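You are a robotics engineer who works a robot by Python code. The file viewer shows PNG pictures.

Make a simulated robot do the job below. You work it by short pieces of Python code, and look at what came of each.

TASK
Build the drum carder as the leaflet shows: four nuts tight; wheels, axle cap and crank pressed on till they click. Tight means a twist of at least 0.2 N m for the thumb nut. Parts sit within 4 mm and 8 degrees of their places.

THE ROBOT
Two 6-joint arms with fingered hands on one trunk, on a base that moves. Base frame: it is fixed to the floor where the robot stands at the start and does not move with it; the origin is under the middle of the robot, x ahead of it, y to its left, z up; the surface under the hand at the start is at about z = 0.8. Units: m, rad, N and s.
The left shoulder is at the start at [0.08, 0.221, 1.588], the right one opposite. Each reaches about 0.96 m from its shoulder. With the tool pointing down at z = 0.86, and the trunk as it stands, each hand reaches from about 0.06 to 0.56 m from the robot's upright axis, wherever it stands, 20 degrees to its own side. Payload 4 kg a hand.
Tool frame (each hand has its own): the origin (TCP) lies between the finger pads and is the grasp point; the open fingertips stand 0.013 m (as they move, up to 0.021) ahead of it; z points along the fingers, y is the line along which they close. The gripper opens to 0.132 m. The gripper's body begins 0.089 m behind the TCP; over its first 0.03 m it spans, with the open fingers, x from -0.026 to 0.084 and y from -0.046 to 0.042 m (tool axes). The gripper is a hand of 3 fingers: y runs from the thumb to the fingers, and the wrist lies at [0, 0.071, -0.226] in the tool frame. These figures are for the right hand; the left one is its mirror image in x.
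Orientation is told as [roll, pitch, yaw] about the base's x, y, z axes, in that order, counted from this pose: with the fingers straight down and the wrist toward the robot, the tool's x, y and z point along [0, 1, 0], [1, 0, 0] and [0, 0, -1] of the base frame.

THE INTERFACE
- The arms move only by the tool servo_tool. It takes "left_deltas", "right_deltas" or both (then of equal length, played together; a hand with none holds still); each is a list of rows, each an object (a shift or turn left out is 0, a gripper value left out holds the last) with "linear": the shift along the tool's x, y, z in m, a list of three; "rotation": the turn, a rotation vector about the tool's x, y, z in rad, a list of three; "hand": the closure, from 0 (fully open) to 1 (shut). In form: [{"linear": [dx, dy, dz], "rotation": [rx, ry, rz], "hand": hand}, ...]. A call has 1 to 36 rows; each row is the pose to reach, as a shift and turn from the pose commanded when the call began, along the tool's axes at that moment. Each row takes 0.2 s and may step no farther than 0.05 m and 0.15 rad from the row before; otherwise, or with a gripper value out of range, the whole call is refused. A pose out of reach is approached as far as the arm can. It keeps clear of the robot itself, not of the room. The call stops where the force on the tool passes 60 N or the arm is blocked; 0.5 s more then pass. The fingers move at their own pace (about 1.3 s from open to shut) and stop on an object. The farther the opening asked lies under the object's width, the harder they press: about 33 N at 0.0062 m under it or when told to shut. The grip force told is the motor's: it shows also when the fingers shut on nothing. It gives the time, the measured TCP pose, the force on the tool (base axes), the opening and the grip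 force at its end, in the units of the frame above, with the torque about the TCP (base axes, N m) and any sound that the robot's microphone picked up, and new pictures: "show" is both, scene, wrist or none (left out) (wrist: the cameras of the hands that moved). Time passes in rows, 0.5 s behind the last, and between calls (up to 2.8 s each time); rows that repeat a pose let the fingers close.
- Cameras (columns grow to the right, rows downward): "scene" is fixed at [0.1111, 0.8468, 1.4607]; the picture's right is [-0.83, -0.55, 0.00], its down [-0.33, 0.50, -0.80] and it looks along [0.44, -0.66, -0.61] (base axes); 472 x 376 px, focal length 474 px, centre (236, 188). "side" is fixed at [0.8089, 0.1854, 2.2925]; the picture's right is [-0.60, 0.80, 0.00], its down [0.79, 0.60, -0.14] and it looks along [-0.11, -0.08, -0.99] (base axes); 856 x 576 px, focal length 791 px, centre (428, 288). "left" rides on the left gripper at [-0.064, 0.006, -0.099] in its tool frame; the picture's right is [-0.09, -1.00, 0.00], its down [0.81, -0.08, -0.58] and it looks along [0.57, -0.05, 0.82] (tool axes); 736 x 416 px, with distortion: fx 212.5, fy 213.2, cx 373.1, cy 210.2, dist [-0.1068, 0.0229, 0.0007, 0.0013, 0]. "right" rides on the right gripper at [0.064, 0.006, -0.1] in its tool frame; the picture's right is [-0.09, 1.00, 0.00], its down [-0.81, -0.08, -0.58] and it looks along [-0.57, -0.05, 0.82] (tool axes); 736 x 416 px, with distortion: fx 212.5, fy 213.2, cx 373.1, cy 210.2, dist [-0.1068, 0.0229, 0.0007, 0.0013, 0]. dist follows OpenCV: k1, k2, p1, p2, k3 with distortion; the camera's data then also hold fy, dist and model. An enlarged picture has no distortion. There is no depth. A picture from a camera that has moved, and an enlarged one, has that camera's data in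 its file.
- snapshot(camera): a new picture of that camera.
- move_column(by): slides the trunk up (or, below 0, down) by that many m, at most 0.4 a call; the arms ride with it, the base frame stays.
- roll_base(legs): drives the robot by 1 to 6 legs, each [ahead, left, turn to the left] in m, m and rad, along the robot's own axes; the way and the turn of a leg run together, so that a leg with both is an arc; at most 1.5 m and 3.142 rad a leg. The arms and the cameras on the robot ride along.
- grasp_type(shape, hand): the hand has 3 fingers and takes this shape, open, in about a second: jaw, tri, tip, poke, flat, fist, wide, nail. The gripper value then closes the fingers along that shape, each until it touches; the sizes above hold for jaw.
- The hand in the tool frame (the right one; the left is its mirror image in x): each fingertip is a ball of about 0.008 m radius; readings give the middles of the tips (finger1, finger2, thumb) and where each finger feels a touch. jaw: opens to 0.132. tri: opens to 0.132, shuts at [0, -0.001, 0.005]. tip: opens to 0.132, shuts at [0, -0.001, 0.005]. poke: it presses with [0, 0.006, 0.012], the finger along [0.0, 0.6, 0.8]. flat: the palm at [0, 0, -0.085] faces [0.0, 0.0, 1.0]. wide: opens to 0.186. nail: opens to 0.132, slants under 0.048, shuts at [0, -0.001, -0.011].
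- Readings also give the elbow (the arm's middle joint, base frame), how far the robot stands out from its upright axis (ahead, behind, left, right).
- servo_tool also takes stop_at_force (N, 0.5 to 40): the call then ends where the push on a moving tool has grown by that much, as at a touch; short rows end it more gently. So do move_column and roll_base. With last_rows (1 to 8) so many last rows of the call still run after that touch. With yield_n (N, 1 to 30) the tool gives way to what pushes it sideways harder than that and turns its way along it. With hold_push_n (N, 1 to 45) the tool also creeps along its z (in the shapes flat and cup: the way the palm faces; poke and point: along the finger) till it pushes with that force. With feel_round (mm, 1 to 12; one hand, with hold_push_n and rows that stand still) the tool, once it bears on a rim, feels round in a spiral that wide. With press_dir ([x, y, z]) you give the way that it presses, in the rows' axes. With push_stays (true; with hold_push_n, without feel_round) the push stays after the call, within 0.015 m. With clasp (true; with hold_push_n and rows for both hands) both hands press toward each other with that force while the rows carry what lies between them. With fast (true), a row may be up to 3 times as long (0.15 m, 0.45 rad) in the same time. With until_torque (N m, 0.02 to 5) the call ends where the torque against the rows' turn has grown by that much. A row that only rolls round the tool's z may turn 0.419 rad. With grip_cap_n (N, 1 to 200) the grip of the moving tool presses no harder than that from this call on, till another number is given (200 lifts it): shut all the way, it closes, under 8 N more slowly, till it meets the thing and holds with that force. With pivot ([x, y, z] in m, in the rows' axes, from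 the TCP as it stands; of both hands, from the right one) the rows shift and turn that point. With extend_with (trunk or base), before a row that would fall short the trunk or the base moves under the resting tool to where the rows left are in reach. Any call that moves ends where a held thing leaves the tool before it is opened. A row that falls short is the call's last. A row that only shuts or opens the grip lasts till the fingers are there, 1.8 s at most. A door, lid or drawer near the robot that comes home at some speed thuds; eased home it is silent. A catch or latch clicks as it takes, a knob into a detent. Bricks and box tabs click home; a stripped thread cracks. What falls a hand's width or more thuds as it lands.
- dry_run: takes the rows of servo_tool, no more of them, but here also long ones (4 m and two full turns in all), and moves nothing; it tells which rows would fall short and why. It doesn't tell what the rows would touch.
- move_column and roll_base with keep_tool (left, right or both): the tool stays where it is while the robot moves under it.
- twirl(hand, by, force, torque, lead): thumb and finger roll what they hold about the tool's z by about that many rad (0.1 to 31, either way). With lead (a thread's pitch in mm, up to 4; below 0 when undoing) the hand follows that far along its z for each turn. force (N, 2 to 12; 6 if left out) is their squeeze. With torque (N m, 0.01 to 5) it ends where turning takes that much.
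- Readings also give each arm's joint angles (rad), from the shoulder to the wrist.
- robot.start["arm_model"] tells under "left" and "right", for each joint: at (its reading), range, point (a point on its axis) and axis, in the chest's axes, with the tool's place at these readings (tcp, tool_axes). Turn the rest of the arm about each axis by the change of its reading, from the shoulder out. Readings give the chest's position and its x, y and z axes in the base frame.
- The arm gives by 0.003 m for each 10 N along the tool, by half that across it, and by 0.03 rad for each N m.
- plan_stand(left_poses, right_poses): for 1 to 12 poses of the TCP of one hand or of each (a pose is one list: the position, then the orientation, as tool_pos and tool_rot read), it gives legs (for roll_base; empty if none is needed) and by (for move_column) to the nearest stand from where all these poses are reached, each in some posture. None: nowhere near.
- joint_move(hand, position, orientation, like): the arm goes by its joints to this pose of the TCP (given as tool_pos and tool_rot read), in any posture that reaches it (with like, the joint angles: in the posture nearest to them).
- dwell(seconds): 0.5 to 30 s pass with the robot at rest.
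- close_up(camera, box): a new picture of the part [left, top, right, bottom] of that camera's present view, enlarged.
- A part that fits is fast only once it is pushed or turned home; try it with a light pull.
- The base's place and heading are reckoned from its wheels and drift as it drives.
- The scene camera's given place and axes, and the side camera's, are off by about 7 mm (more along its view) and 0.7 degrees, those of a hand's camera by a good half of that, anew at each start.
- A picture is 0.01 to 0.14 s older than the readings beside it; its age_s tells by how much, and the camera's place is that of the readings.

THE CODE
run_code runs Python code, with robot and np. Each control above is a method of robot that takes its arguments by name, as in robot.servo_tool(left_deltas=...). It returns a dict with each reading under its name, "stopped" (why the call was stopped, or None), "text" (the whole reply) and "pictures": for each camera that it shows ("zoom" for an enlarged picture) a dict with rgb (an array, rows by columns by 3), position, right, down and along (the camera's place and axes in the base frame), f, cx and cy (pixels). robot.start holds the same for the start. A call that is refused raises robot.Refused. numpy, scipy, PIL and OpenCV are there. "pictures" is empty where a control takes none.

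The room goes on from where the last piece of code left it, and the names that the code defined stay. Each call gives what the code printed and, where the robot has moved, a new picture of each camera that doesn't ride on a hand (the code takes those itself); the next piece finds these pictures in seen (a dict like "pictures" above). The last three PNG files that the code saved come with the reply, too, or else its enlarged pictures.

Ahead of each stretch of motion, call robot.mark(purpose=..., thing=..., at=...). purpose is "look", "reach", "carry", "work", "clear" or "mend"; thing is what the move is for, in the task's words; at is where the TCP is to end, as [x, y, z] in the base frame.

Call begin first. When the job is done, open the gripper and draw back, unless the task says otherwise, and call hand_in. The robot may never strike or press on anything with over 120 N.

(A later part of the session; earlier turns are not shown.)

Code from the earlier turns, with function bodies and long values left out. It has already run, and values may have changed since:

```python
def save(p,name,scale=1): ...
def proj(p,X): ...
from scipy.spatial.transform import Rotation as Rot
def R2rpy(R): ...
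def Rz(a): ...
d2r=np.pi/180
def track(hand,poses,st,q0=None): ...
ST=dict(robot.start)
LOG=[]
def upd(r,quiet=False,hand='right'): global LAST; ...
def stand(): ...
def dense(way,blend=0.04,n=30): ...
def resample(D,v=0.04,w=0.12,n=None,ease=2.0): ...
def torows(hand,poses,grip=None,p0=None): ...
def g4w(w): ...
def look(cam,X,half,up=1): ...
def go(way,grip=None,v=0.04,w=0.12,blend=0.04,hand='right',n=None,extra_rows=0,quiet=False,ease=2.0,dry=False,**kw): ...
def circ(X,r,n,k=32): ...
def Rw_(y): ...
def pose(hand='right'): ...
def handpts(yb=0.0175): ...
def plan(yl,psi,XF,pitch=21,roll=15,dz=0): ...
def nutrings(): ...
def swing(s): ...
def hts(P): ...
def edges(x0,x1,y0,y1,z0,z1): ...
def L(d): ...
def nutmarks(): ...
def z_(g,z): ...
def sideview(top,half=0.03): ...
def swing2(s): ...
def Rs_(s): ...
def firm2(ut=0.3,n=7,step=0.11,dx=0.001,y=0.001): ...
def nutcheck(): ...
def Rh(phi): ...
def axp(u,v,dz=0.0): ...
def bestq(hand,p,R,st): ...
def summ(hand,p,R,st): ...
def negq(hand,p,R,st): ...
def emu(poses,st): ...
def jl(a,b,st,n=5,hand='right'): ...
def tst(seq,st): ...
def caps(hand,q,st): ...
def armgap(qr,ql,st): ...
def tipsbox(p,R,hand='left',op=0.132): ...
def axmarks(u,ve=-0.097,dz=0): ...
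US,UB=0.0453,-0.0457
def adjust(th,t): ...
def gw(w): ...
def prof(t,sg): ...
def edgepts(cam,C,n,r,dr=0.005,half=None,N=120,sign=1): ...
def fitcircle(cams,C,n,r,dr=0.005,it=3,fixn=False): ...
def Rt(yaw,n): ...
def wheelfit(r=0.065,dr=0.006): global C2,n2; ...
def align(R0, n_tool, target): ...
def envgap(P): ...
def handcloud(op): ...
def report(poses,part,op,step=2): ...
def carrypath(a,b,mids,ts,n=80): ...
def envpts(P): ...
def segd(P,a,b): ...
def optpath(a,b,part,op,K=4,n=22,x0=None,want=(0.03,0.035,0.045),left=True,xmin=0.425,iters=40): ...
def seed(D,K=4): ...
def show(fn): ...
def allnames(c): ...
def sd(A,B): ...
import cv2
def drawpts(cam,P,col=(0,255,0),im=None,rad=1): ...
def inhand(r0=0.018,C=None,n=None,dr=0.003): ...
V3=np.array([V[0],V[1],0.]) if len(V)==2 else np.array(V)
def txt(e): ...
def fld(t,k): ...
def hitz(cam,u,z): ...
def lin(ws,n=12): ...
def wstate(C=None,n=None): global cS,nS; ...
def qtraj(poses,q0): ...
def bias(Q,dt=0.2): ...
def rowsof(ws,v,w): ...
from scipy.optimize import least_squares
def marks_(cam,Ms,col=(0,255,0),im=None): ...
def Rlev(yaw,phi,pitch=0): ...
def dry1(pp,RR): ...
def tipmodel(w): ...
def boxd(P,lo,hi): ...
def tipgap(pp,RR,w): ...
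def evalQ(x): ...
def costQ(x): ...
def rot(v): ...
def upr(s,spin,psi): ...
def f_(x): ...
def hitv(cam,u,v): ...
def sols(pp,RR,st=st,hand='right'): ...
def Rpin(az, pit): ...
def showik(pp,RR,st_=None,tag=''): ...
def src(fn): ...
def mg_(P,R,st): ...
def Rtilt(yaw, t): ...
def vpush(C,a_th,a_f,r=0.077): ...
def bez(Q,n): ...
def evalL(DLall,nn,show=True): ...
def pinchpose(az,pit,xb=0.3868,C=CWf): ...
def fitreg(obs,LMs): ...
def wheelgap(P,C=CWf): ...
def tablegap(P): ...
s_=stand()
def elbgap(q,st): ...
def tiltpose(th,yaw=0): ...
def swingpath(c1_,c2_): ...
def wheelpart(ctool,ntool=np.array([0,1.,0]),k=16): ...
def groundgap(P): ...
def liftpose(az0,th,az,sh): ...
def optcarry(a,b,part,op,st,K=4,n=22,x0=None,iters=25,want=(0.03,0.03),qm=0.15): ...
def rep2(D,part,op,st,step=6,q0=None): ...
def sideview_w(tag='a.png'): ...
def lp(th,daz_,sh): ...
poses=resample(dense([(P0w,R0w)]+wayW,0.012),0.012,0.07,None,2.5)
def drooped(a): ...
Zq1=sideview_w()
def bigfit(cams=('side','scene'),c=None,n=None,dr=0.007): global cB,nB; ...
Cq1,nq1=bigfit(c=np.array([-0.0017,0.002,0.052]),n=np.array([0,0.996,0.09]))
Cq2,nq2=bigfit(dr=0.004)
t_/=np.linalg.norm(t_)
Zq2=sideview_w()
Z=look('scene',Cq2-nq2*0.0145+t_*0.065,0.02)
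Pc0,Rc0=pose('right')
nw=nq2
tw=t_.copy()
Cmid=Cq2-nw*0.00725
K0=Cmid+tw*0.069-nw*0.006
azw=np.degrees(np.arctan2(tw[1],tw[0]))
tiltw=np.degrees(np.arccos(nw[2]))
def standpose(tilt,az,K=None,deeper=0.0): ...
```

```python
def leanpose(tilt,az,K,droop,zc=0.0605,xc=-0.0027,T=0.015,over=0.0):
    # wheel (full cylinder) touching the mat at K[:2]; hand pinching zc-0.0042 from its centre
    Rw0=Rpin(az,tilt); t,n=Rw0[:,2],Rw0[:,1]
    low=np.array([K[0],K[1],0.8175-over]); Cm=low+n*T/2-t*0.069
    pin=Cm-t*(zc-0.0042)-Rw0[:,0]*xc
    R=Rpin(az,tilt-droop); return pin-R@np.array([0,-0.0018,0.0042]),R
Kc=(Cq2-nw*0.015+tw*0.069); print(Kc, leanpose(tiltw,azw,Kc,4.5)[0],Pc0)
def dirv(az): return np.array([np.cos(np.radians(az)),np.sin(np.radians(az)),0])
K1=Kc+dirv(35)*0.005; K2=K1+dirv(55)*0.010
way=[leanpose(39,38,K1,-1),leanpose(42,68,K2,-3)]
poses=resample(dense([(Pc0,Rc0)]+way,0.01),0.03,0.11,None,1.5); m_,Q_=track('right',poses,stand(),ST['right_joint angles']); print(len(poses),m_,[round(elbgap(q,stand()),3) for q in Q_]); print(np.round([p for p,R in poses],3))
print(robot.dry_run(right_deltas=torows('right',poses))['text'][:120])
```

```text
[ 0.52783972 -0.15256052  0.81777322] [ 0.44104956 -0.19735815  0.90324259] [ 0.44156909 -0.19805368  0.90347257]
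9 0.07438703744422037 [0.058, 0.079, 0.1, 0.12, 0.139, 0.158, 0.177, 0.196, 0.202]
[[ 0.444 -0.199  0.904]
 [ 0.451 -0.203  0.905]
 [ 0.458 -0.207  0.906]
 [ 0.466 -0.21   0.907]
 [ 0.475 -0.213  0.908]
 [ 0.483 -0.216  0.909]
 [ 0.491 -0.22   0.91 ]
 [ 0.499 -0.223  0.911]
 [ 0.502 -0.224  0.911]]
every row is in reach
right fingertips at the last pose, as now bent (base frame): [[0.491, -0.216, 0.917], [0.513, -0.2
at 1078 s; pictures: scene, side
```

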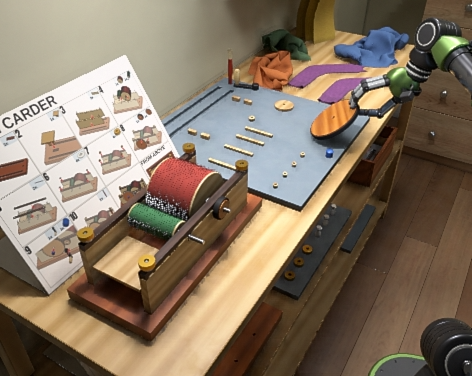

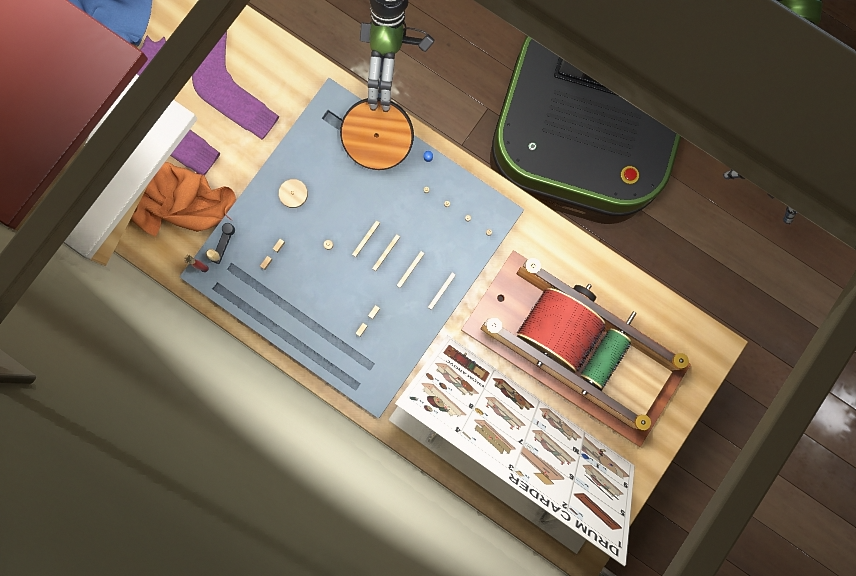

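```python
way=[leanpose(38.5,38,K1,-1),leanpose(40,68,K2,-3)]
poses=resample(dense([(Pc0,Rc0)]+way,0.01),0.03,0.11,None,1.5)
robot.mark(purpose='mend',thing='big wheel',at=[float(x) for x in leanpose(90,130,K2,0)[0]])
r=upd(robot.servo_tool(right_deltas=torows('right',poses))); print(ST['right_fingertips'])
Zq3=sideview_w()
Cq3,nq3=bigfit(c=np.array([-0.0027,0.008,0.060]),n=np.array([0,0.999,-0.05]))
save(look('scene',Cq3,0.09),'b.png',2)
```

```text
t 1079.8 stopped None | pos [ 0.5001 -0.2263  0.9057] rpy [-5.000e-02 -4.666e+01  6.803e+01] F [0.8, -0.5, -0.2] T [0.08, 0.03, 0.02] w 0.0109 gf 20.1 q [0.935, 0.194, 0.0, 1.709, 0.122, -1.922, -1.724]
   > right_touch: [[0.0116, 0.0053, 0.0052], [-0.0118, 0.0052, 0.0049], [0.0002, -0.0098, 0.0044]]
   > right joints allow a turn about the tool's z of: [0.0, -1.396]
[[0.0118, 0.0108, 0.004], [-0.0116, 0.0106, 0.0039], [0.0007, -0.0153, 0.0041]]
['side', 'scene'] C [ 0.5209 -0.1812  0.8726] n [0.2464 0.5762 0.7793] pts 216 med res 0.054
  top centre in tool mm [-2.4 10.  58.8] n [-0.013  0.997 -0.079] droop -4.5
at 1080 s; pictures: scene, side, a.png, b.png
```

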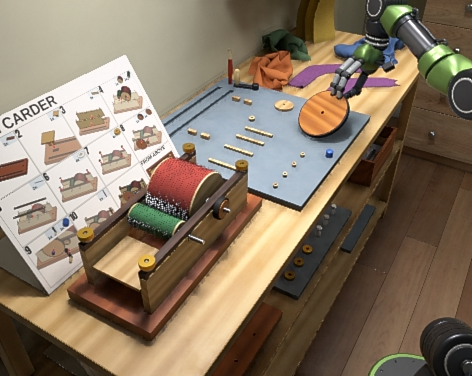

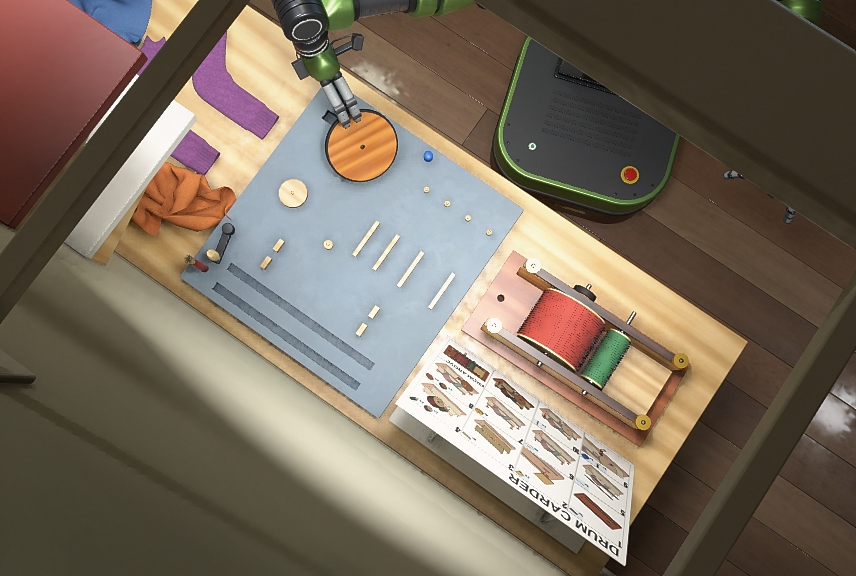

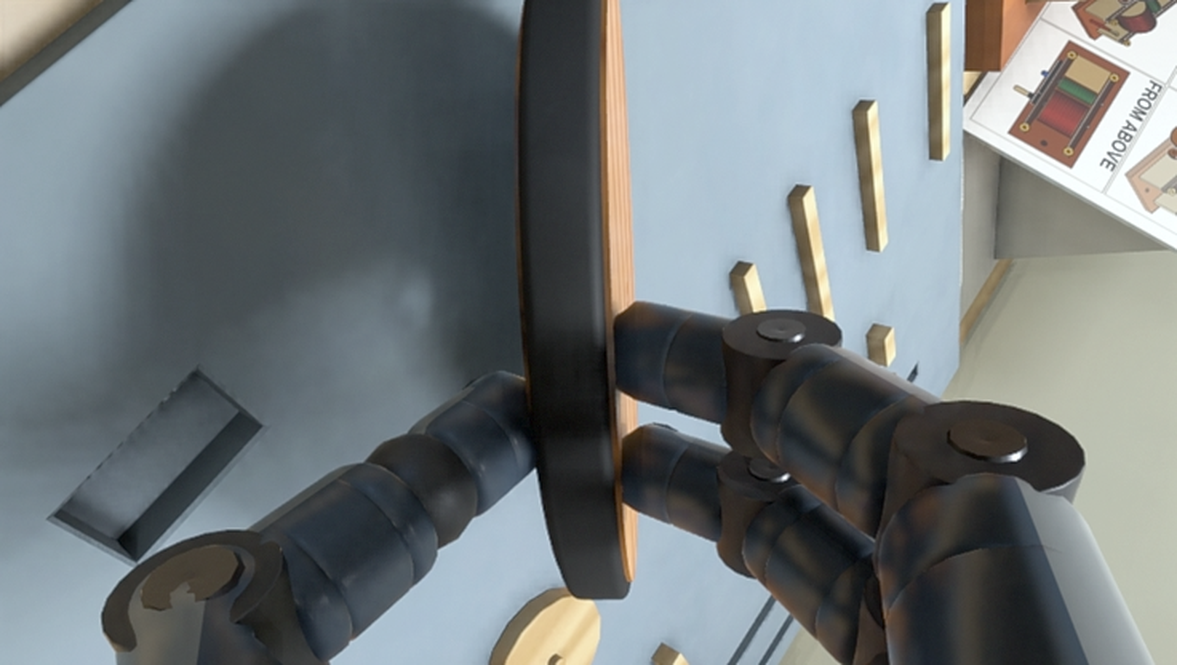

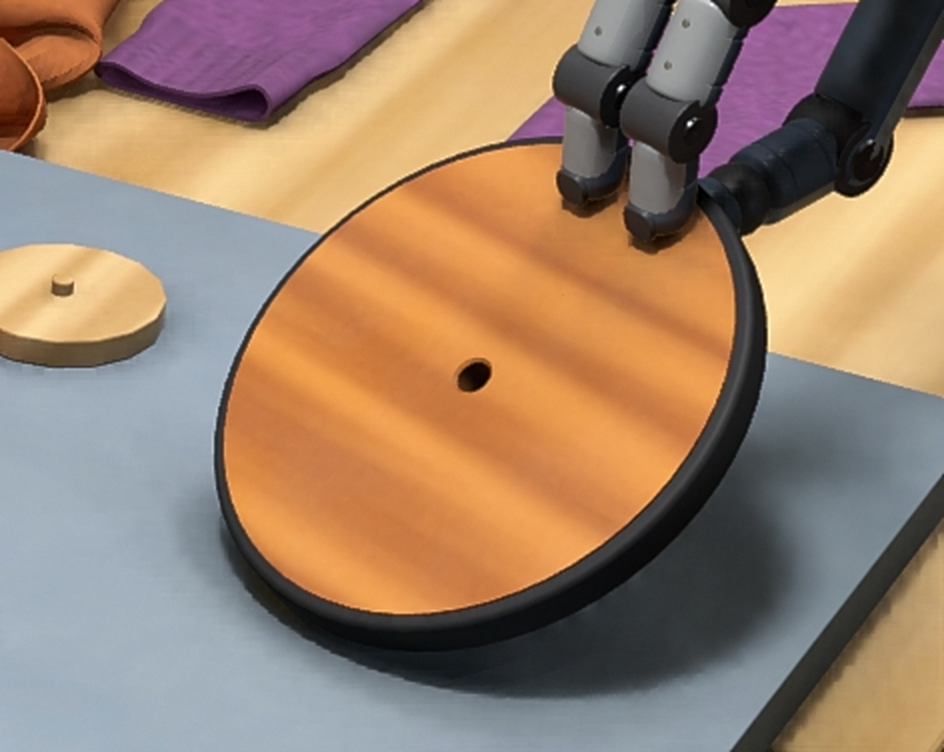

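```python
tw3=np.array([0,0,-1.])+nq3*nq3[2]; tw3/=np.linalg.norm(tw3); Kc=Cq3-nq3*0.015+tw3*0.069; print(Kc)
kw_=dict(zc=0.0592,xc=-0.0024)
Ka=Kc+dirv(82)*0.005; Kb=Ka+dirv(105)*0.004; Kd=Kb+dirv(120)*0.002
way=[leanpose(42,92,Ka,-4,**kw_),leanpose(54,113,Kb,-3.5,over=0.0003,**kw_),leanpose(66,123,Kd,-2.5,over=0.0006,**kw_),leanpose(78,130,Kd,-1.5,over=0.001,**kw_),leanpose(90,135,Kd,0,over=0.001,**kw_)]
poses=resample(dense([pose('right')]+way,0.004),0.03,0.11,None,1.5); m_,Q_=track('right',poses,stand(),ST['right_joint angles']); print(len(poses),m_); print(np.round([p for p,R in poses],3)[::2])
rows=torows('right',poses); d=robot.dry_run(right_deltas=rows)['text']; print(d[:120]); assert d.startswith('every row')
r=upd(robot.servo_tool(right_deltas=rows)); print(ST['right_fingertips'])
Zq4=sideview_w()
Cq4,nq4=bigfit(cams=('scene',),c=np.array([-0.0024,0.0055,0.059]),n=np.array([0,1,0.]))
save(look('scene',Cq4,0.09),'b.png',2)
```

```text
[ 0.53830297 -0.14039062  0.81771666]
16 0.09572234231872012
[[ 0.503 -0.226  0.906]
 [ 0.523 -0.225  0.908]
 [ 0.541 -0.222  0.912]
 [ 0.553 -0.207  0.92 ]
 [ 0.562 -0.192  0.928]
 [ 0.559 -0.17   0.937]
 [ 0.548 -0.149  0.943]
 [ 0.532 -0.128  0.945]]
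every row is in reach
right fingertips at the last pose, as now bent (base frame): [[0.511, -0.134, 0.944], [0.528, -0.1
t 1083.5 stopped None | pos [ 0.5279 -0.1252  0.9474] rpy [2.700e-01 6.000e-02 1.352e+02] F [0.2, 0.5, 2.0] T [-0.02, -0.02, -0.01] w 0.0126 gf 20.4 q [0.318, 0.119, 0.0, 1.99, -0.494, -1.587, -2.463]
   > right_touch: [[0.012, 0.0065, 0.0036], [-0.0108, 0.006, 0.0033], [-0.0001, -0.0079, 0.0028]]
   > right joints allow a turn about the tool's z of: [0.698, -0.524]
[[0.0118, 0.0108, 0.004], [-0.0117, 0.0114, 0.0042], [-0.0004, -0.0138, 0.003]]
['scene'] C [ 0.526  -0.1173  0.8887] n [-0.6927  0.7212  0.0072] pts 71 med res 0.054
  top centre in tool mm [-4.5  6.9 58.6] n [-0.024  1.    -0.008] droop -0.5
at 1084 s; pictures: scene, side, a.png, b.png
```

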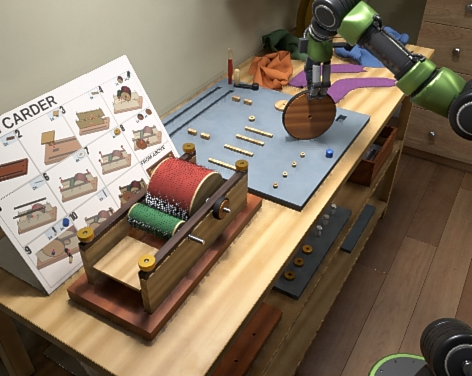

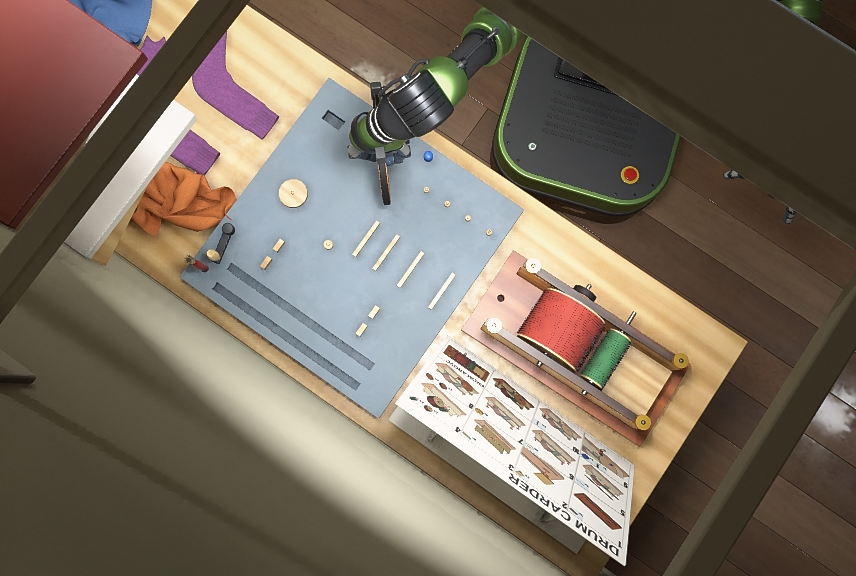

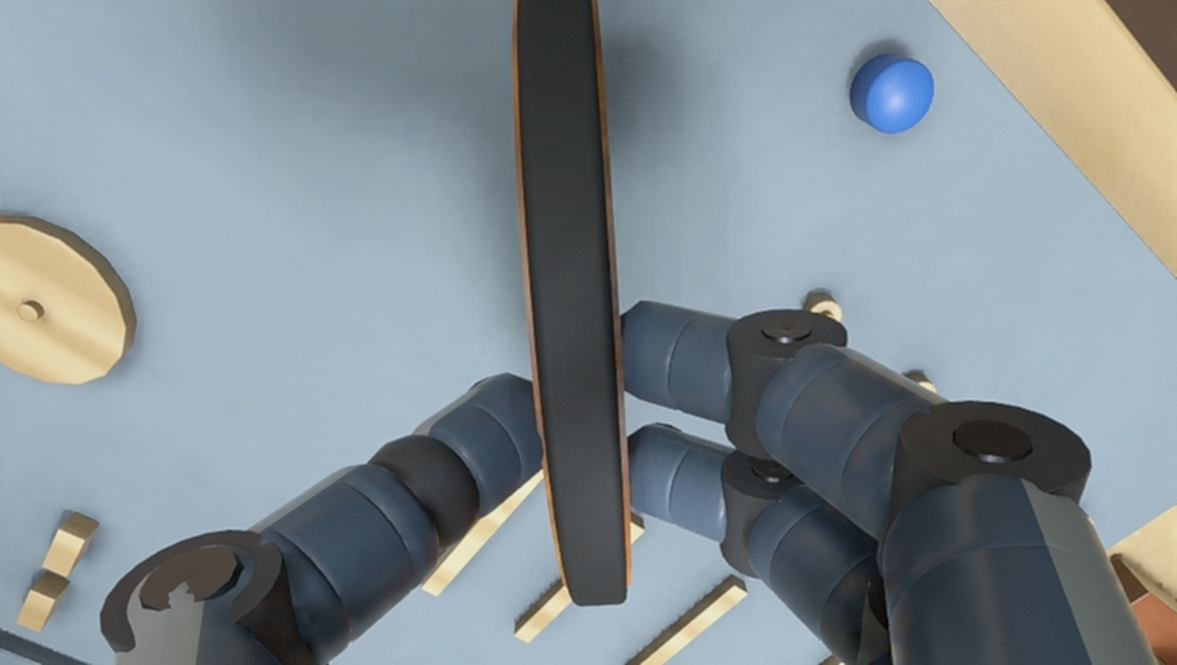

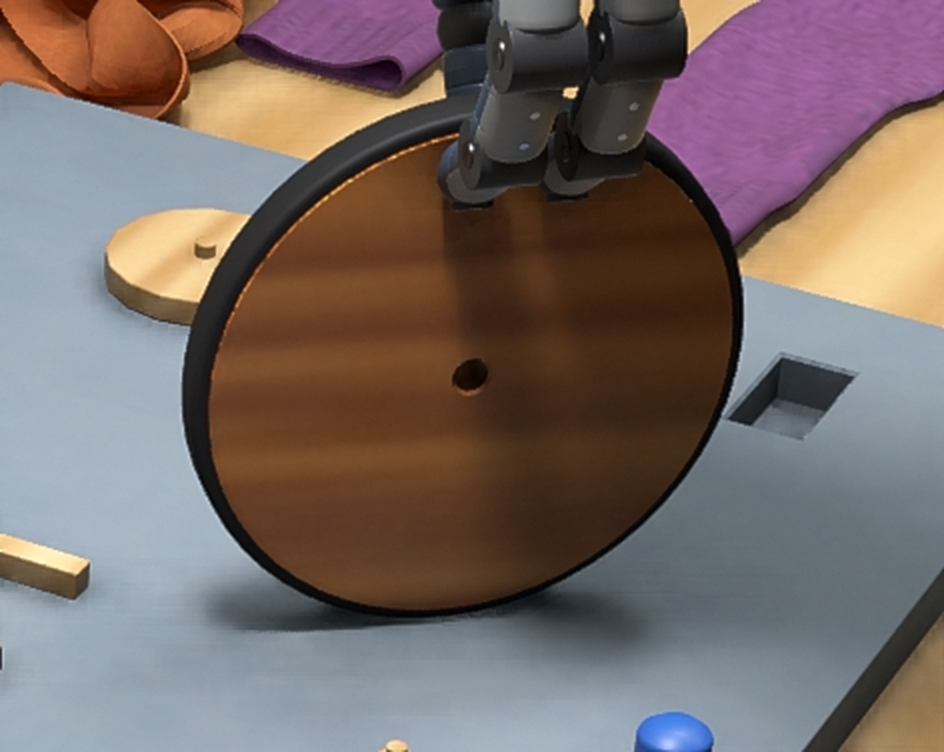

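```python
def tangents(cguess,ymid=-0.001,Rw=0.069,show=None):
    # silhouette ends of the edge-on wheel in the hand camera -> centre (x,z) in the tool frame
    p,R=pose('right'); out=[]; tl=[]
    c0=np.array([cguess[0],cguess[1]]); cam=None
    for sgn in (1,-1):
        Z=look('right',p+R@np.array([c0[0],ymid,c0[1]]),0.05); o=R.T@(Z['position']-p); o2=o[[0,2]]
        d=c0-o2; a0=np.arctan2(d[0],d[1]); h=np.arcsin(Rw/np.linalg.norm(d)); a=a0+sgn*h; Lt=np.sqrt(d@d-Rw**2)
        X=p+R@np.array([o2[0]+Lt*np.sin(a),ymid,o2[1]+Lt*np.cos(a)]); Z=look('right',X,0.02)
        aa=a+np.linspace(-0.09,0.09,361); prof=0
        for yy_ in (-0.002,0,0.002):
            P=np.stack([o2[0]+Lt*np.sin(aa),np.full_like(aa,ymid+yy_),o2[1]+Lt*np.cos(aa)],1); uv=proj(Z,p+P@R.T)-.5
            prof=prof+cv2.remap(cv2.GaussianBlur(Z['rgb'].astype(np.float32),(0,0),1.0),uv[None,:,0].astype(np.float32),uv[None,:,1].astype(np.float32),cv2.INTER_LINEAR,borderMode=cv2.BORDER_REPLICATE)[0]/3
        g=np.abs(prof[6:]-prof[:-6]).sum(1)
        if sgn<0: g=g[::-1]
        k=int(np.argmax(g>max(25,0.25*g.max()))); k=k+int(np.argmax(g[k:k+14])); w_=np.clip(g-0.5*g[k],0,None)*(np.abs(np.arange(len(g))-k)<8); kk=(w_*np.arange(len(g))).sum()/w_.sum()
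        if sgn<0: kk=len(g)-1-kk
        a=aa[0]+(kk+3)*(aa[1]-aa[0]); out.append(a)
        tl.append(marks_(Z,[[p+R@np.array([o2[0]+Lt*np.sin(a),ymid+y_,o2[1]+Lt*np.cos(a)]) for y_ in (-0.004,0,0.004)]]))
    am=(out[0]+out[1])/2; D_=Rw/np.sin((out[0]-out[1])/2); c=o2+D_*np.array([np.sin(am),np.cos(am)])
    if show: save(np.hstack(tl),show)
    print('  wheel centre in tool x,z mm',np.round(c*1e3,2),'angles',np.round(np.degrees(out),2)); return c
print(tangents([-0.003,0.0586],show='a.png'))
```

```text
wheel centre in tool x,z mm [-4.43 60.89] angles [-1.000e-02 -4.504e+01]
[-0.00442502  0.06089434]
at 1084 s; pictures: a.png
```

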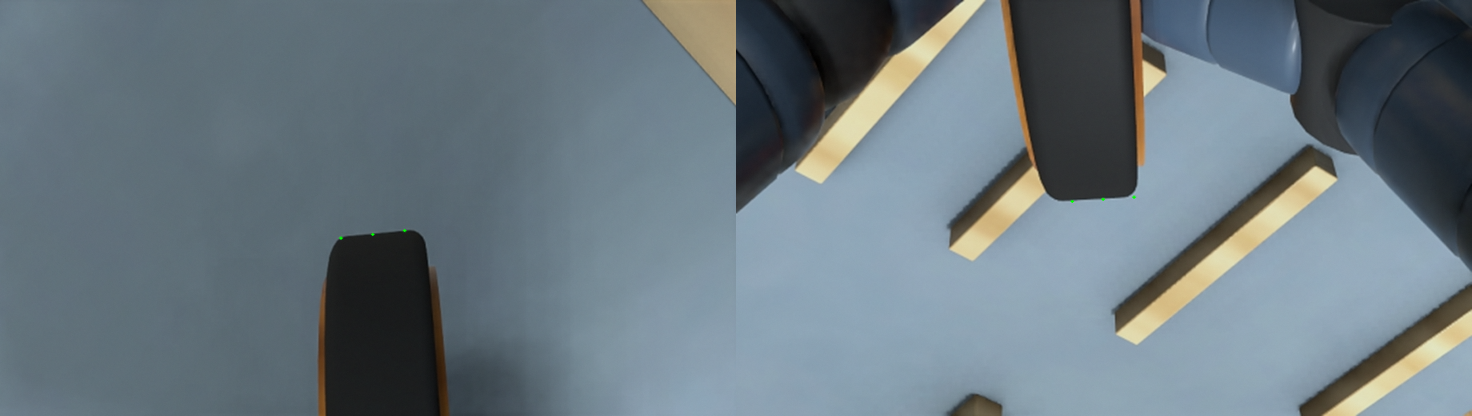

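```python
go_=g4w(0.0205)
rows=[{'hand':go_},{'linear':[-0.001,-0.0005,0.003],'hand':go_},{'linear':[-0.0025,-0.0005,0.010],'hand':go_},{'linear':[-0.0038,-0.0005,0.017],'hand':go_},{'linear':[-0.0042,-0.0005,0.0200],'hand':go_},{'linear':[-0.0042,-0.0005,0.0200],'hand':go_},{'linear':[-0.0042,-0.0005,0.0200],'hand':1.0},{'linear':[-0.0042,-0.0005,0.0200],'hand':1.0}]
r=upd(robot.servo_tool(right_deltas=rows,grip_cap_n=20)); print(ST['right_fingertips'])
cT0=tangents([0,0.041],show='a.png'); p_,R_=pose('right'); print('bottom z',p_[2]-cT0[1]-0.069)
Zq5=sideview_w('b.png')
```

```text
t 1087.4 stopped None | pos [ 0.5312 -0.1235  0.9267] rpy [ 2.9000e-01 -1.0000e-01  1.3504e+02] F [-0.1, 0.4, 0.1] T [-0.01, 0.0, 0.01] w 0.0105 gf 20.1 q [0.311, 0.105, 0.0, 1.941, -0.496, -1.536, -2.428]
   > right_touch: [[0.0124, 0.0066, 0.0051], [-0.0115, 0.0064, 0.0049], [0.0002, -0.0082, 0.0039]]
   > right joints allow a turn about the tool's z of: [0.873, -0.524]
[[0.0122, 0.0117, 0.0045], [-0.0118, 0.0117, 0.0054], [-0.0003, -0.0126, 0.0034]]
  wheel centre in tool x,z mm [-3.91 38.69] angles [  0.19 -51.01]
bottom z 0.8189820930857368
at 1087 s; pictures: scene, side, a.png, b.png
```

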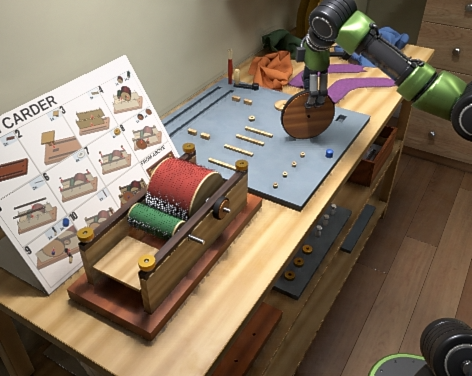

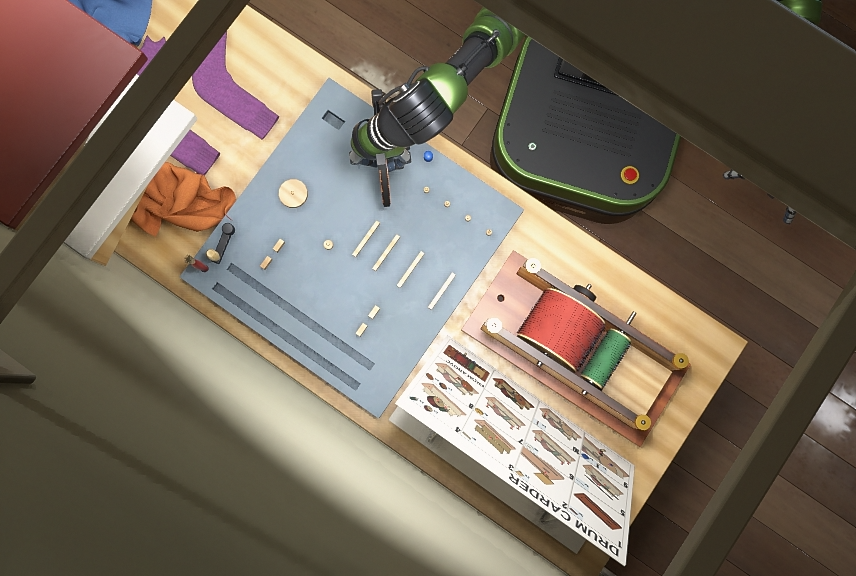

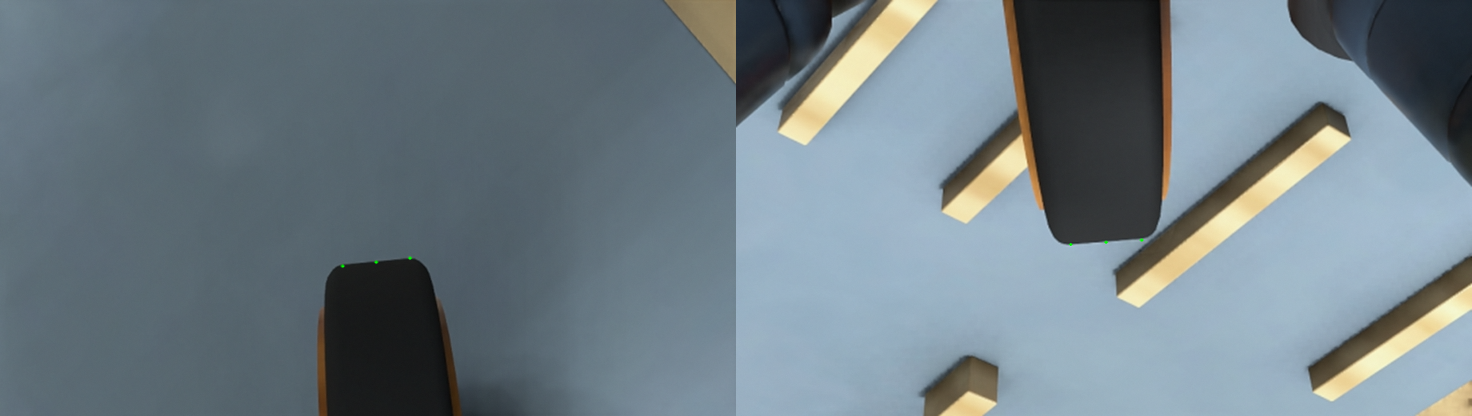

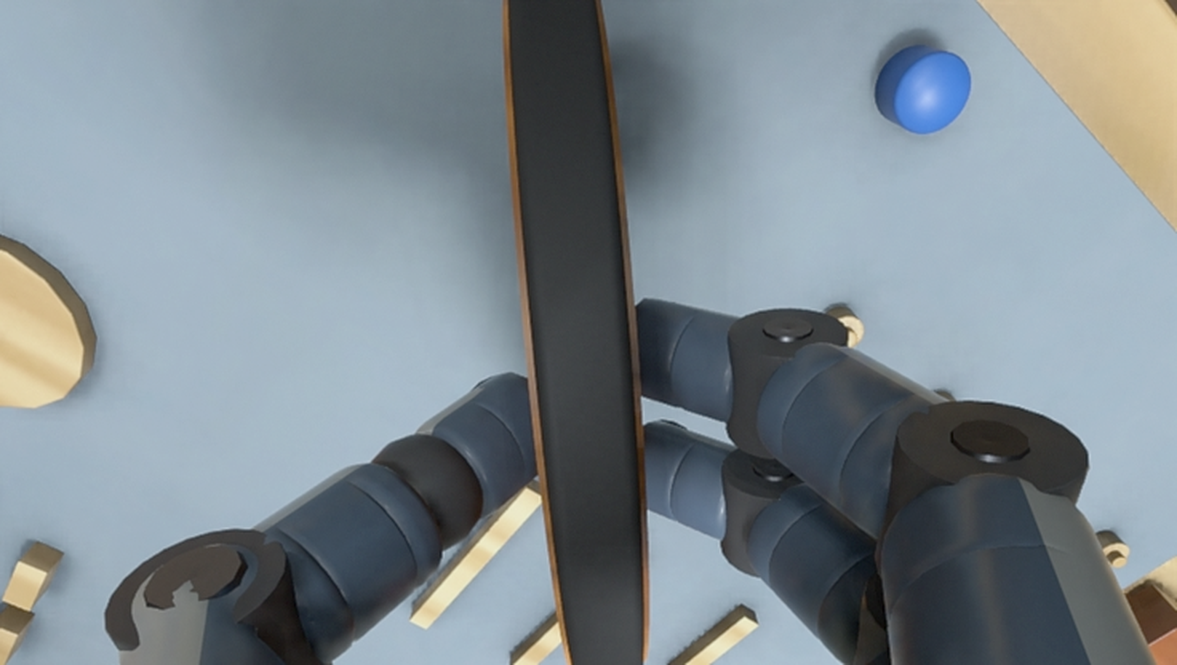

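```python
p_,R_=pose('right')
robot.mark(purpose='carry',thing='big wheel',at=[float(x) for x in axp(US,-0.09)+[0,0,0.039]])
r=go([(p_+[0,0,0.022],R_)],v=0.008,ease=1.5); print(ST['right_fingertips'])
cT1=tangents(cT0); p_,R_=pose('right'); print('bottom z',p_[2]-cT1[1]-0.069)
```

```text
t 1088.9 stopped None | pos [ 0.5321 -0.1222  0.9501] rpy [ 3.2000e-01 -3.0000e-02  1.3511e+02] F [0.4, -0.7, -1.5] T [-0.03, -0.03, 0.04] w 0.0105 gf 20.3 q [0.311, 0.129, 0.0, 1.983, -0.496, -1.593, -2.459]
   > right_touch: [[0.0126, 0.0073, 0.0051], [-0.0107, 0.0056, 0.0052], [0.0003, -0.0087, 0.0044]]
   > right joints allow a turn about the tool's z of: [0.698, -0.524]
[[0.0122, 0.0117, 0.0045], [-0.0118, 0.0117, 0.0054], [-0.0003, -0.0126, 0.0034]]
  wheel centre in tool x,z mm [-3.89 38.66] angles [  0.2  -51.01]
bottom z 0.8424798437250123
at 1089 s; pictures: scene, side, 2498_zoom.png, 2499_zoom.png, 2500_zoom.png
```

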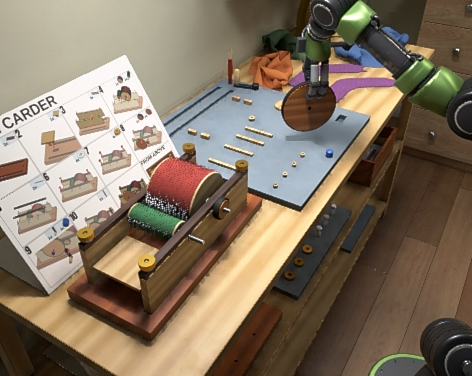

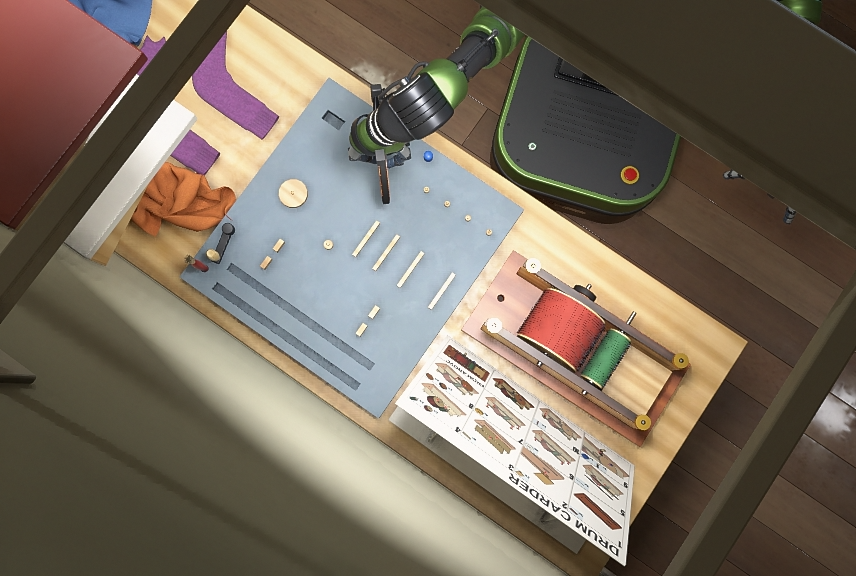

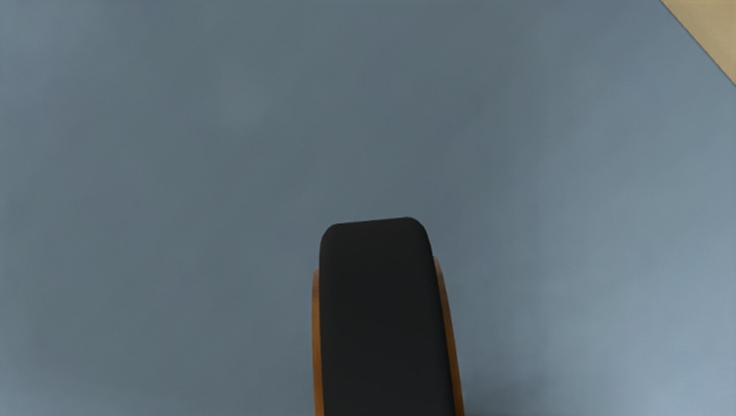

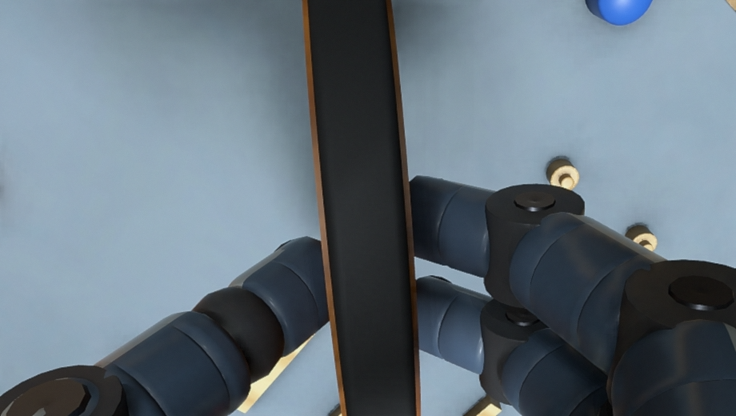

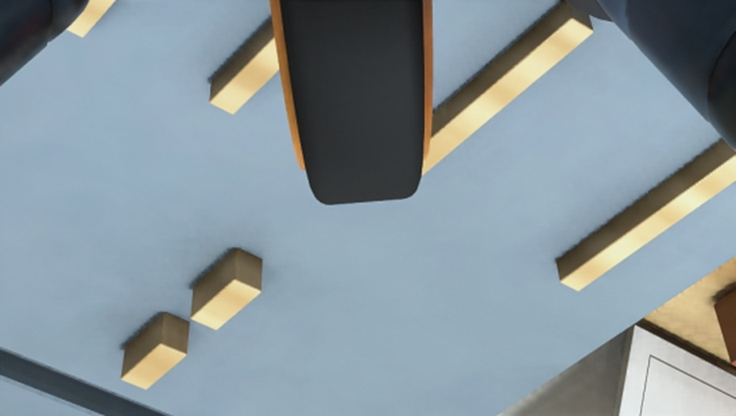

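```python
def wheelplane(c,show=None):
    p,R=pose('right'); Z=look('right',p+R@np.array([0.01,0,0.0]),0.075); g=cv2.GaussianBlur(Z['rgb'].astype(np.float32),(0,0),0.7); pts=[]; mk_=[]
    ys_=np.linspace(-0.012,0.012,241)
    for a in np.radians(np.linspace(-28,75,22)):
        x,z=c[0]+0.0685*np.sin(a),c[1]-0.0685*np.cos(a); P=np.stack([np.full_like(ys_,x),ys_,np.full_like(ys_,z)],1); uv=proj(Z,p+P@R.T)-.5
        if uv.min()<2 or uv[:,1].max()>g.shape[0]-3: continue
        s=cv2.remap(g,uv[None,:,0].astype(np.float32),uv[None,:,1].astype(np.float32),cv2.INTER_LINEAR)[0]; w_=s[:,0]-s[:,2]
        l=int(np.argmax(w_[:110])); r_=130+int(np.argmax(w_[130:]))
        def cen(k): ww=np.clip(w_-0.5*w_[k],0,None)*(np.abs(np.arange(241)-k)<15); return (ww*ys_).sum()/ww.sum()
        if w_[l]>8 and w_[r_]>8: pts.append((x,z,(cen(l)+cen(r_))/2,cen(r_)-cen(l))); mk_+=[p+R@np.array([x,cen(l),z]),p+R@np.array([x,cen(r_),z])]
    pts=np.array(pts); A_=np.c_[np.ones(len(pts)),pts[:,0]-c[0],pts[:,1]-c[1]]; k=np.linalg.lstsq(A_,pts[:,2],rcond=None)[0]
    n=np.array([-k[1],1,-k[2]]); n/=np.linalg.norm(n); print('  mid-plane y at centre %.2f mm'%(k[0]*1e3),'n',np.round(n,4),'pts',len(pts),'res',np.round(np.abs(A_@k-pts[:,2]).max()*1e3,2),'width',np.round(pts[:,3].mean()*1e3,1))
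    if show: save(marks_(Z,[mk_]),show,1.6)
    return np.array([c[0],k[0],c[1]]),n
cB_,nB_=wheelplane(cT1,'a.png')
Cq5,nq5=bigfit(cams=('scene',),c=cB_+nB_*0.0075,n=nB_,dr=0.004)
RH=align(Rw_(184.12),nB_,-V3); print(R2rpy(RH)/d2r)
def hangp(v_inner,du=0,dz=0): return axp(US+du,v_inner-0.0075,dz)-RH@cB_
PH=hangp(-0.0975-0.018); print(PH)
partW=wheelpart(cB_,nB_)
p_,R_=pose('right')
wayC=[(np.array([0.50,-0.04,0.962]),Rw_(158)),(np.array([0.435,0.11,0.958]),Rw_(180)),(hangp(-0.0975-0.032,-0.11,0.010),RH),(PH,RH)]
DC=dense([(p_,R_)]+wayC,[0.06,0.08,0.05]); poses=resample(DC,0.036,0.1,None,3); print(len(poses)); rep2(poses,partW,0.012,stand(),step=2,q0=ST['right_joint angles'])
```

```text
mid-plane y at centre -2.80 mm n [-0.0241  0.9988  0.0435] pts 19 res 1.84 width 12.4
['scene'] C [ 0.529  -0.1149  0.9122] n [-0.6905  0.7228 -0.0288] pts 74 med res 0.06
  top centre in tool mm [-3.2  7.4 37.9] n [-0.025  0.999  0.029] droop 1.7
[-2.99771802e-02 -2.49458165e+00 -1.74497846e+02]
[0.44533291 0.38785451 0.93804453]
20
margin 0.35
0 [ 0.531 -0.119  0.951] z [-0. -0. -1.] y_z 0.00 part 0.026 0.238 hand 0.113 0.249 arm 0.28 elb 0.176 [ 0.3   0.12  1.98 -0.49 -1.59 -2.47]
2 [ 0.521 -0.093  0.954] z [-0. -0. -1.] y_z 0.00 part 0.030 0.208 hand 0.109 0.230 arm 0.27 elb 0.163 [ 0.25  0.09  2.04 -0.45 -1.58 -2.53]
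4 [ 0.504 -0.051  0.959] z [-0. -0. -1.] y_z 0.00 part 0.022 0.163 hand 0.111 0.202 arm 0.26 elb 0.147 [ 0.16  0.05  2.1  -0.4  -1.57 -2.61]
6 [0.48  0.006 0.961] z [-0. -0. -1.] y_z 0.00 part 0.025 0.109 hand 0.117 0.158 arm 0.24 elb 0.131 [ 0.02  0.01  2.15 -0.37 -1.56 -2.65]
8 [0.455 0.068 0.959] z [-0.  0. -1.] y_z 0.00 part 0.034 0.057 hand 0.116 0.110 arm 0.23 elb 0.124 [-0.15 -0.    2.16 -0.38 -1.56 -2.64]
10 [0.44  0.134 0.956] z [-0.01 -0.   -1.  ] y_z 0.01 part 0.035 0.053 hand 0.118 0.062 arm 0.22 elb 0.133 [-0.31  0.05  2.1  -0.41 -1.57 -2.59]
12 [0.437 0.202 0.953] z [-0.02 -0.   -1.  ] y_z 0.02 part 0.046 0.044 hand 0.133 0.035 arm 0.20 elb 0.156 [-0.43  0.15  1.96 -0.43 -1.58 -2.53]
14 [0.439 0.27  0.948] z [-0.04 -0.   -1.  ] y_z 0.04 part 0.041 0.043 hand 0.133 0.018 arm 0.19 elb 0.183 [-0.52  0.28  1.78 -0.45 -1.56 -2.46]
16 [0.443 0.337 0.943] z [-0.04 -0.   -1.  ] y_z 0.04 part 0.036 0.028 hand 0.128 0.009 arm 0.18 elb 0.213 [-0.6   0.41  1.55 -0.48 -1.51 -2.37]
18 [0.445 0.382 0.939] z [-0.04 -0.   -1.  ] y_z 0.04 part 0.032 0.023 hand 0.124 0.008 arm 0.17 elb 0.235 [-0.64  0.51  1.38 -0.5  -1.47 -2.3 ]
19 [0.445 0.388 0.938] z [-0.04 -0.   -1.  ] y_z 0.04 part 0.031 0.026 hand 0.123 0.013 arm 0.17 elb 0.237 [-0.65  0.53  1.35 -0.5  -1.46 -2.29]
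at 1089 s; pictures: a.png
```

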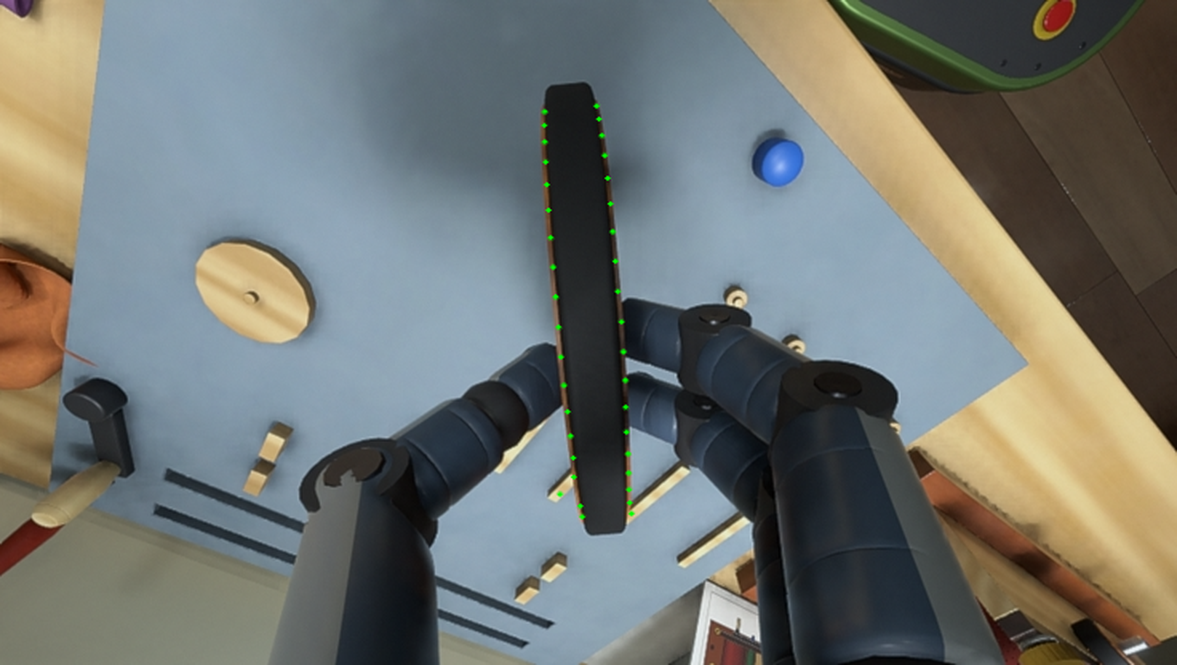

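```python
def wheelplane(c,show=None):
    p,R=pose('right'); Z=look('right',p+R@np.array([0.01,0,0.0]),0.075); g=cv2.GaussianBlur(Z['rgb'].astype(np.float32),(0,0),0.7); pts=[]; mk_=[]
    ys_=np.linspace(-0.012,0.012,241)
    for a in np.radians(np.linspace(-28,85,40)):
        x,z=c[0]+0.0685*np.sin(a),c[1]-0.0685*np.cos(a); P=np.stack([np.full_like(ys_,x),ys_,np.full_like(ys_,z)],1); uv=proj(Z,p+P@R.T)-.5
        if uv.min()<2 or uv[:,1].max()>g.shape[0]-3: continue
        s=cv2.remap(g,uv[None,:,0].astype(np.float32),uv[None,:,1].astype(np.float32),cv2.INTER_LINEAR)[0]; w_=s[:,0]-s[:,2]
        l=30+int(np.argmax(w_[30:90])); r_=150+int(np.argmax(w_[150:205]))
        def cen(k): ww=np.clip(w_-0.5*w_[k],0,None)*(np.abs(np.arange(241)-k)<12); return (ww*ys_).sum()/ww.sum()
        if w_[l]>8 and w_[r_]>8: pts.append((x,z,(cen(l)+cen(r_))/2,cen(r_)-cen(l))); mk_+=[p+R@np.array([x,cen(l),z]),p+R@np.array([x,cen(r_),z])]
    pts=np.array(pts); pts=pts[np.abs(pts[:,3]-np.median(pts[:,3]))<0.0007]; A_=np.c_[np.ones(len(pts)),pts[:,0]-c[0],pts[:,1]-c[1]]
    k=least_squares(lambda k:(A_@k-pts[:,2])*1e3,np.zeros(3),loss='soft_l1',f_scale=0.05,x_scale=[1e-3,.01,.01]).x
    n=np.array([-k[1],1,-k[2]]); n/=np.linalg.norm(n); print('  mid-plane y at centre %.2f mm'%(k[0]*1e3),'n',np.round(n,4),'pts',len(pts),'res',np.round(np.abs(A_@k-pts[:,2]).max()*1e3,2),'width',np.round(pts[:,3].mean()*1e3,1))
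    if show: save(marks_(Z,[mk_]),show,1.6)
    return np.array([c[0],k[0],c[1]]),n
cB_,nB_=wheelplane(cT1)
RH=align(Rw_(184.12),nB_,-V3); print(R2rpy(RH)/d2r)
PH=hangp(-0.0975-0.018); partW=wheelpart(cB_,nB_)
wayC=[(np.array([0.50,-0.04,0.964]),Rw_(158)),(np.array([0.432,0.11,0.966]),Rw_(180)),(hangp(-0.0975-0.036,-0.075,0.020),RH),(PH,RH)]
DC=dense([(p_,R_)]+wayC,[0.06,0.08,0.05]); poses=resample(DC,0.034,0.1,None,3.5); print(len(poses)); rep2(poses,partW,0.012,stand(),step=3,q0=ST['right_joint angles'])
rows=torows('right',poses); d=robot.dry_run(right_deltas=rows)['text']; print(d[:60]); assert d.startswith('every row') and abs(nB_[2])<0.05
r=upd(robot.servo_tool(right_deltas=rows)); print(ST['right_fingertips'])
Zh_=look('right',axp(US,-0.09),0.03); save(marks_(Zh_,[circ(axp(US,-0.0975),0.0025,V3,16),circ(axp(US,-0.0688),0.004,V3,16)]),'a.png',1.6)
save(look('scene',axp(US,-0.11),0.09),'b.png',2)
```

```text
mid-plane y at centre -1.88 mm n [-0.014   0.9993  0.0337] pts 32 res 0.38 width 12.2
[-1.34526856e-02 -1.93250222e+00 -1.75076984e+02]
21
margin 0.35
0 [ 0.531 -0.119  0.951] z [-0. -0. -1.] y_z 0.00 part 0.027 0.237 hand 0.113 0.250 arm 0.28 elb 0.176 [ 0.3   0.12  1.98 -0.49 -1.59 -2.46]
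3 [ 0.515 -0.077  0.958] z [-0. -0. -1.] y_z 0.00 part 0.030 0.190 hand 0.110 0.219 arm 0.27 elb 0.157 [ 0.22  0.07  2.07 -0.43 -1.58 -2.57]
6 [0.482 0.    0.964] z [-0. -0. -1.] y_z 0.00 part 0.028 0.115 hand 0.120 0.163 arm 0.25 elb 0.133 [ 0.03  0.01  2.16 -0.37 -1.57 -2.65]
9 [0.446 0.091 0.965] z [-0.  0. -1.] y_z 0.00 part 0.041 0.053 hand 0.123 0.096 arm 0.23 elb 0.126 [-0.21  0.01  2.17 -0.39 -1.59 -2.63]
12 [0.433 0.187 0.963] z [-0.01 -0.   -1.  ] y_z 0.01 part 0.056 0.058 hand 0.138 0.054 arm 0.21 elb 0.149 [-0.42  0.13  2.02 -0.44 -1.6  -2.54]
15 [0.433 0.284 0.959] z [-0.03 -0.   -1.  ] y_z 0.03 part 0.052 0.051 hand 0.144 0.028 arm 0.20 elb 0.187 [-0.56  0.3   1.77 -0.48 -1.59 -2.43]
18 [0.443 0.37  0.943] z [-0.03 -0.   -1.  ] y_z 0.03 part 0.036 0.022 hand 0.128 0.007 arm 0.18 elb 0.227 [-0.64  0.48  1.44 -0.51 -1.49 -2.31]
20 [0.446 0.388 0.938] z [-0.03 -0.   -1.  ] y_z 0.03 part 0.031 0.026 hand 0.123 0.013 arm 0.17 elb 0.236 [-0.65  0.53  1.35 -0.52 -1.46 -2.27]
every row is in reach
right fingertips at the last pose, as 
t 1094.5 stopped None | pos [0.4453 0.3883 0.9395] rpy [  -0.2    -1.9  -174.82] F [0.6, 0.0, -1.4] T [0.0, 0.01, -0.05] w 0.0105 gf 20.1 q [-0.649, 0.522, 0.0, 1.375, -0.515, -1.464, -2.283]
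   > right_touch: [[0.0119, 0.0056, 0.0039], [-0.0108, 0.0058, 0.0048], [0.0007, -0.0077, 0.0041]]
   > right joints allow a turn about the tool's z of: [1.047, -0.698]
[[0.0122, 0.0117, 0.0045], [-0.0127, 0.0107, 0.0043], [0.0004, -0.0137, 0.0031]]
at 1094 s; pictures: scene, side, a.png, b.png
```

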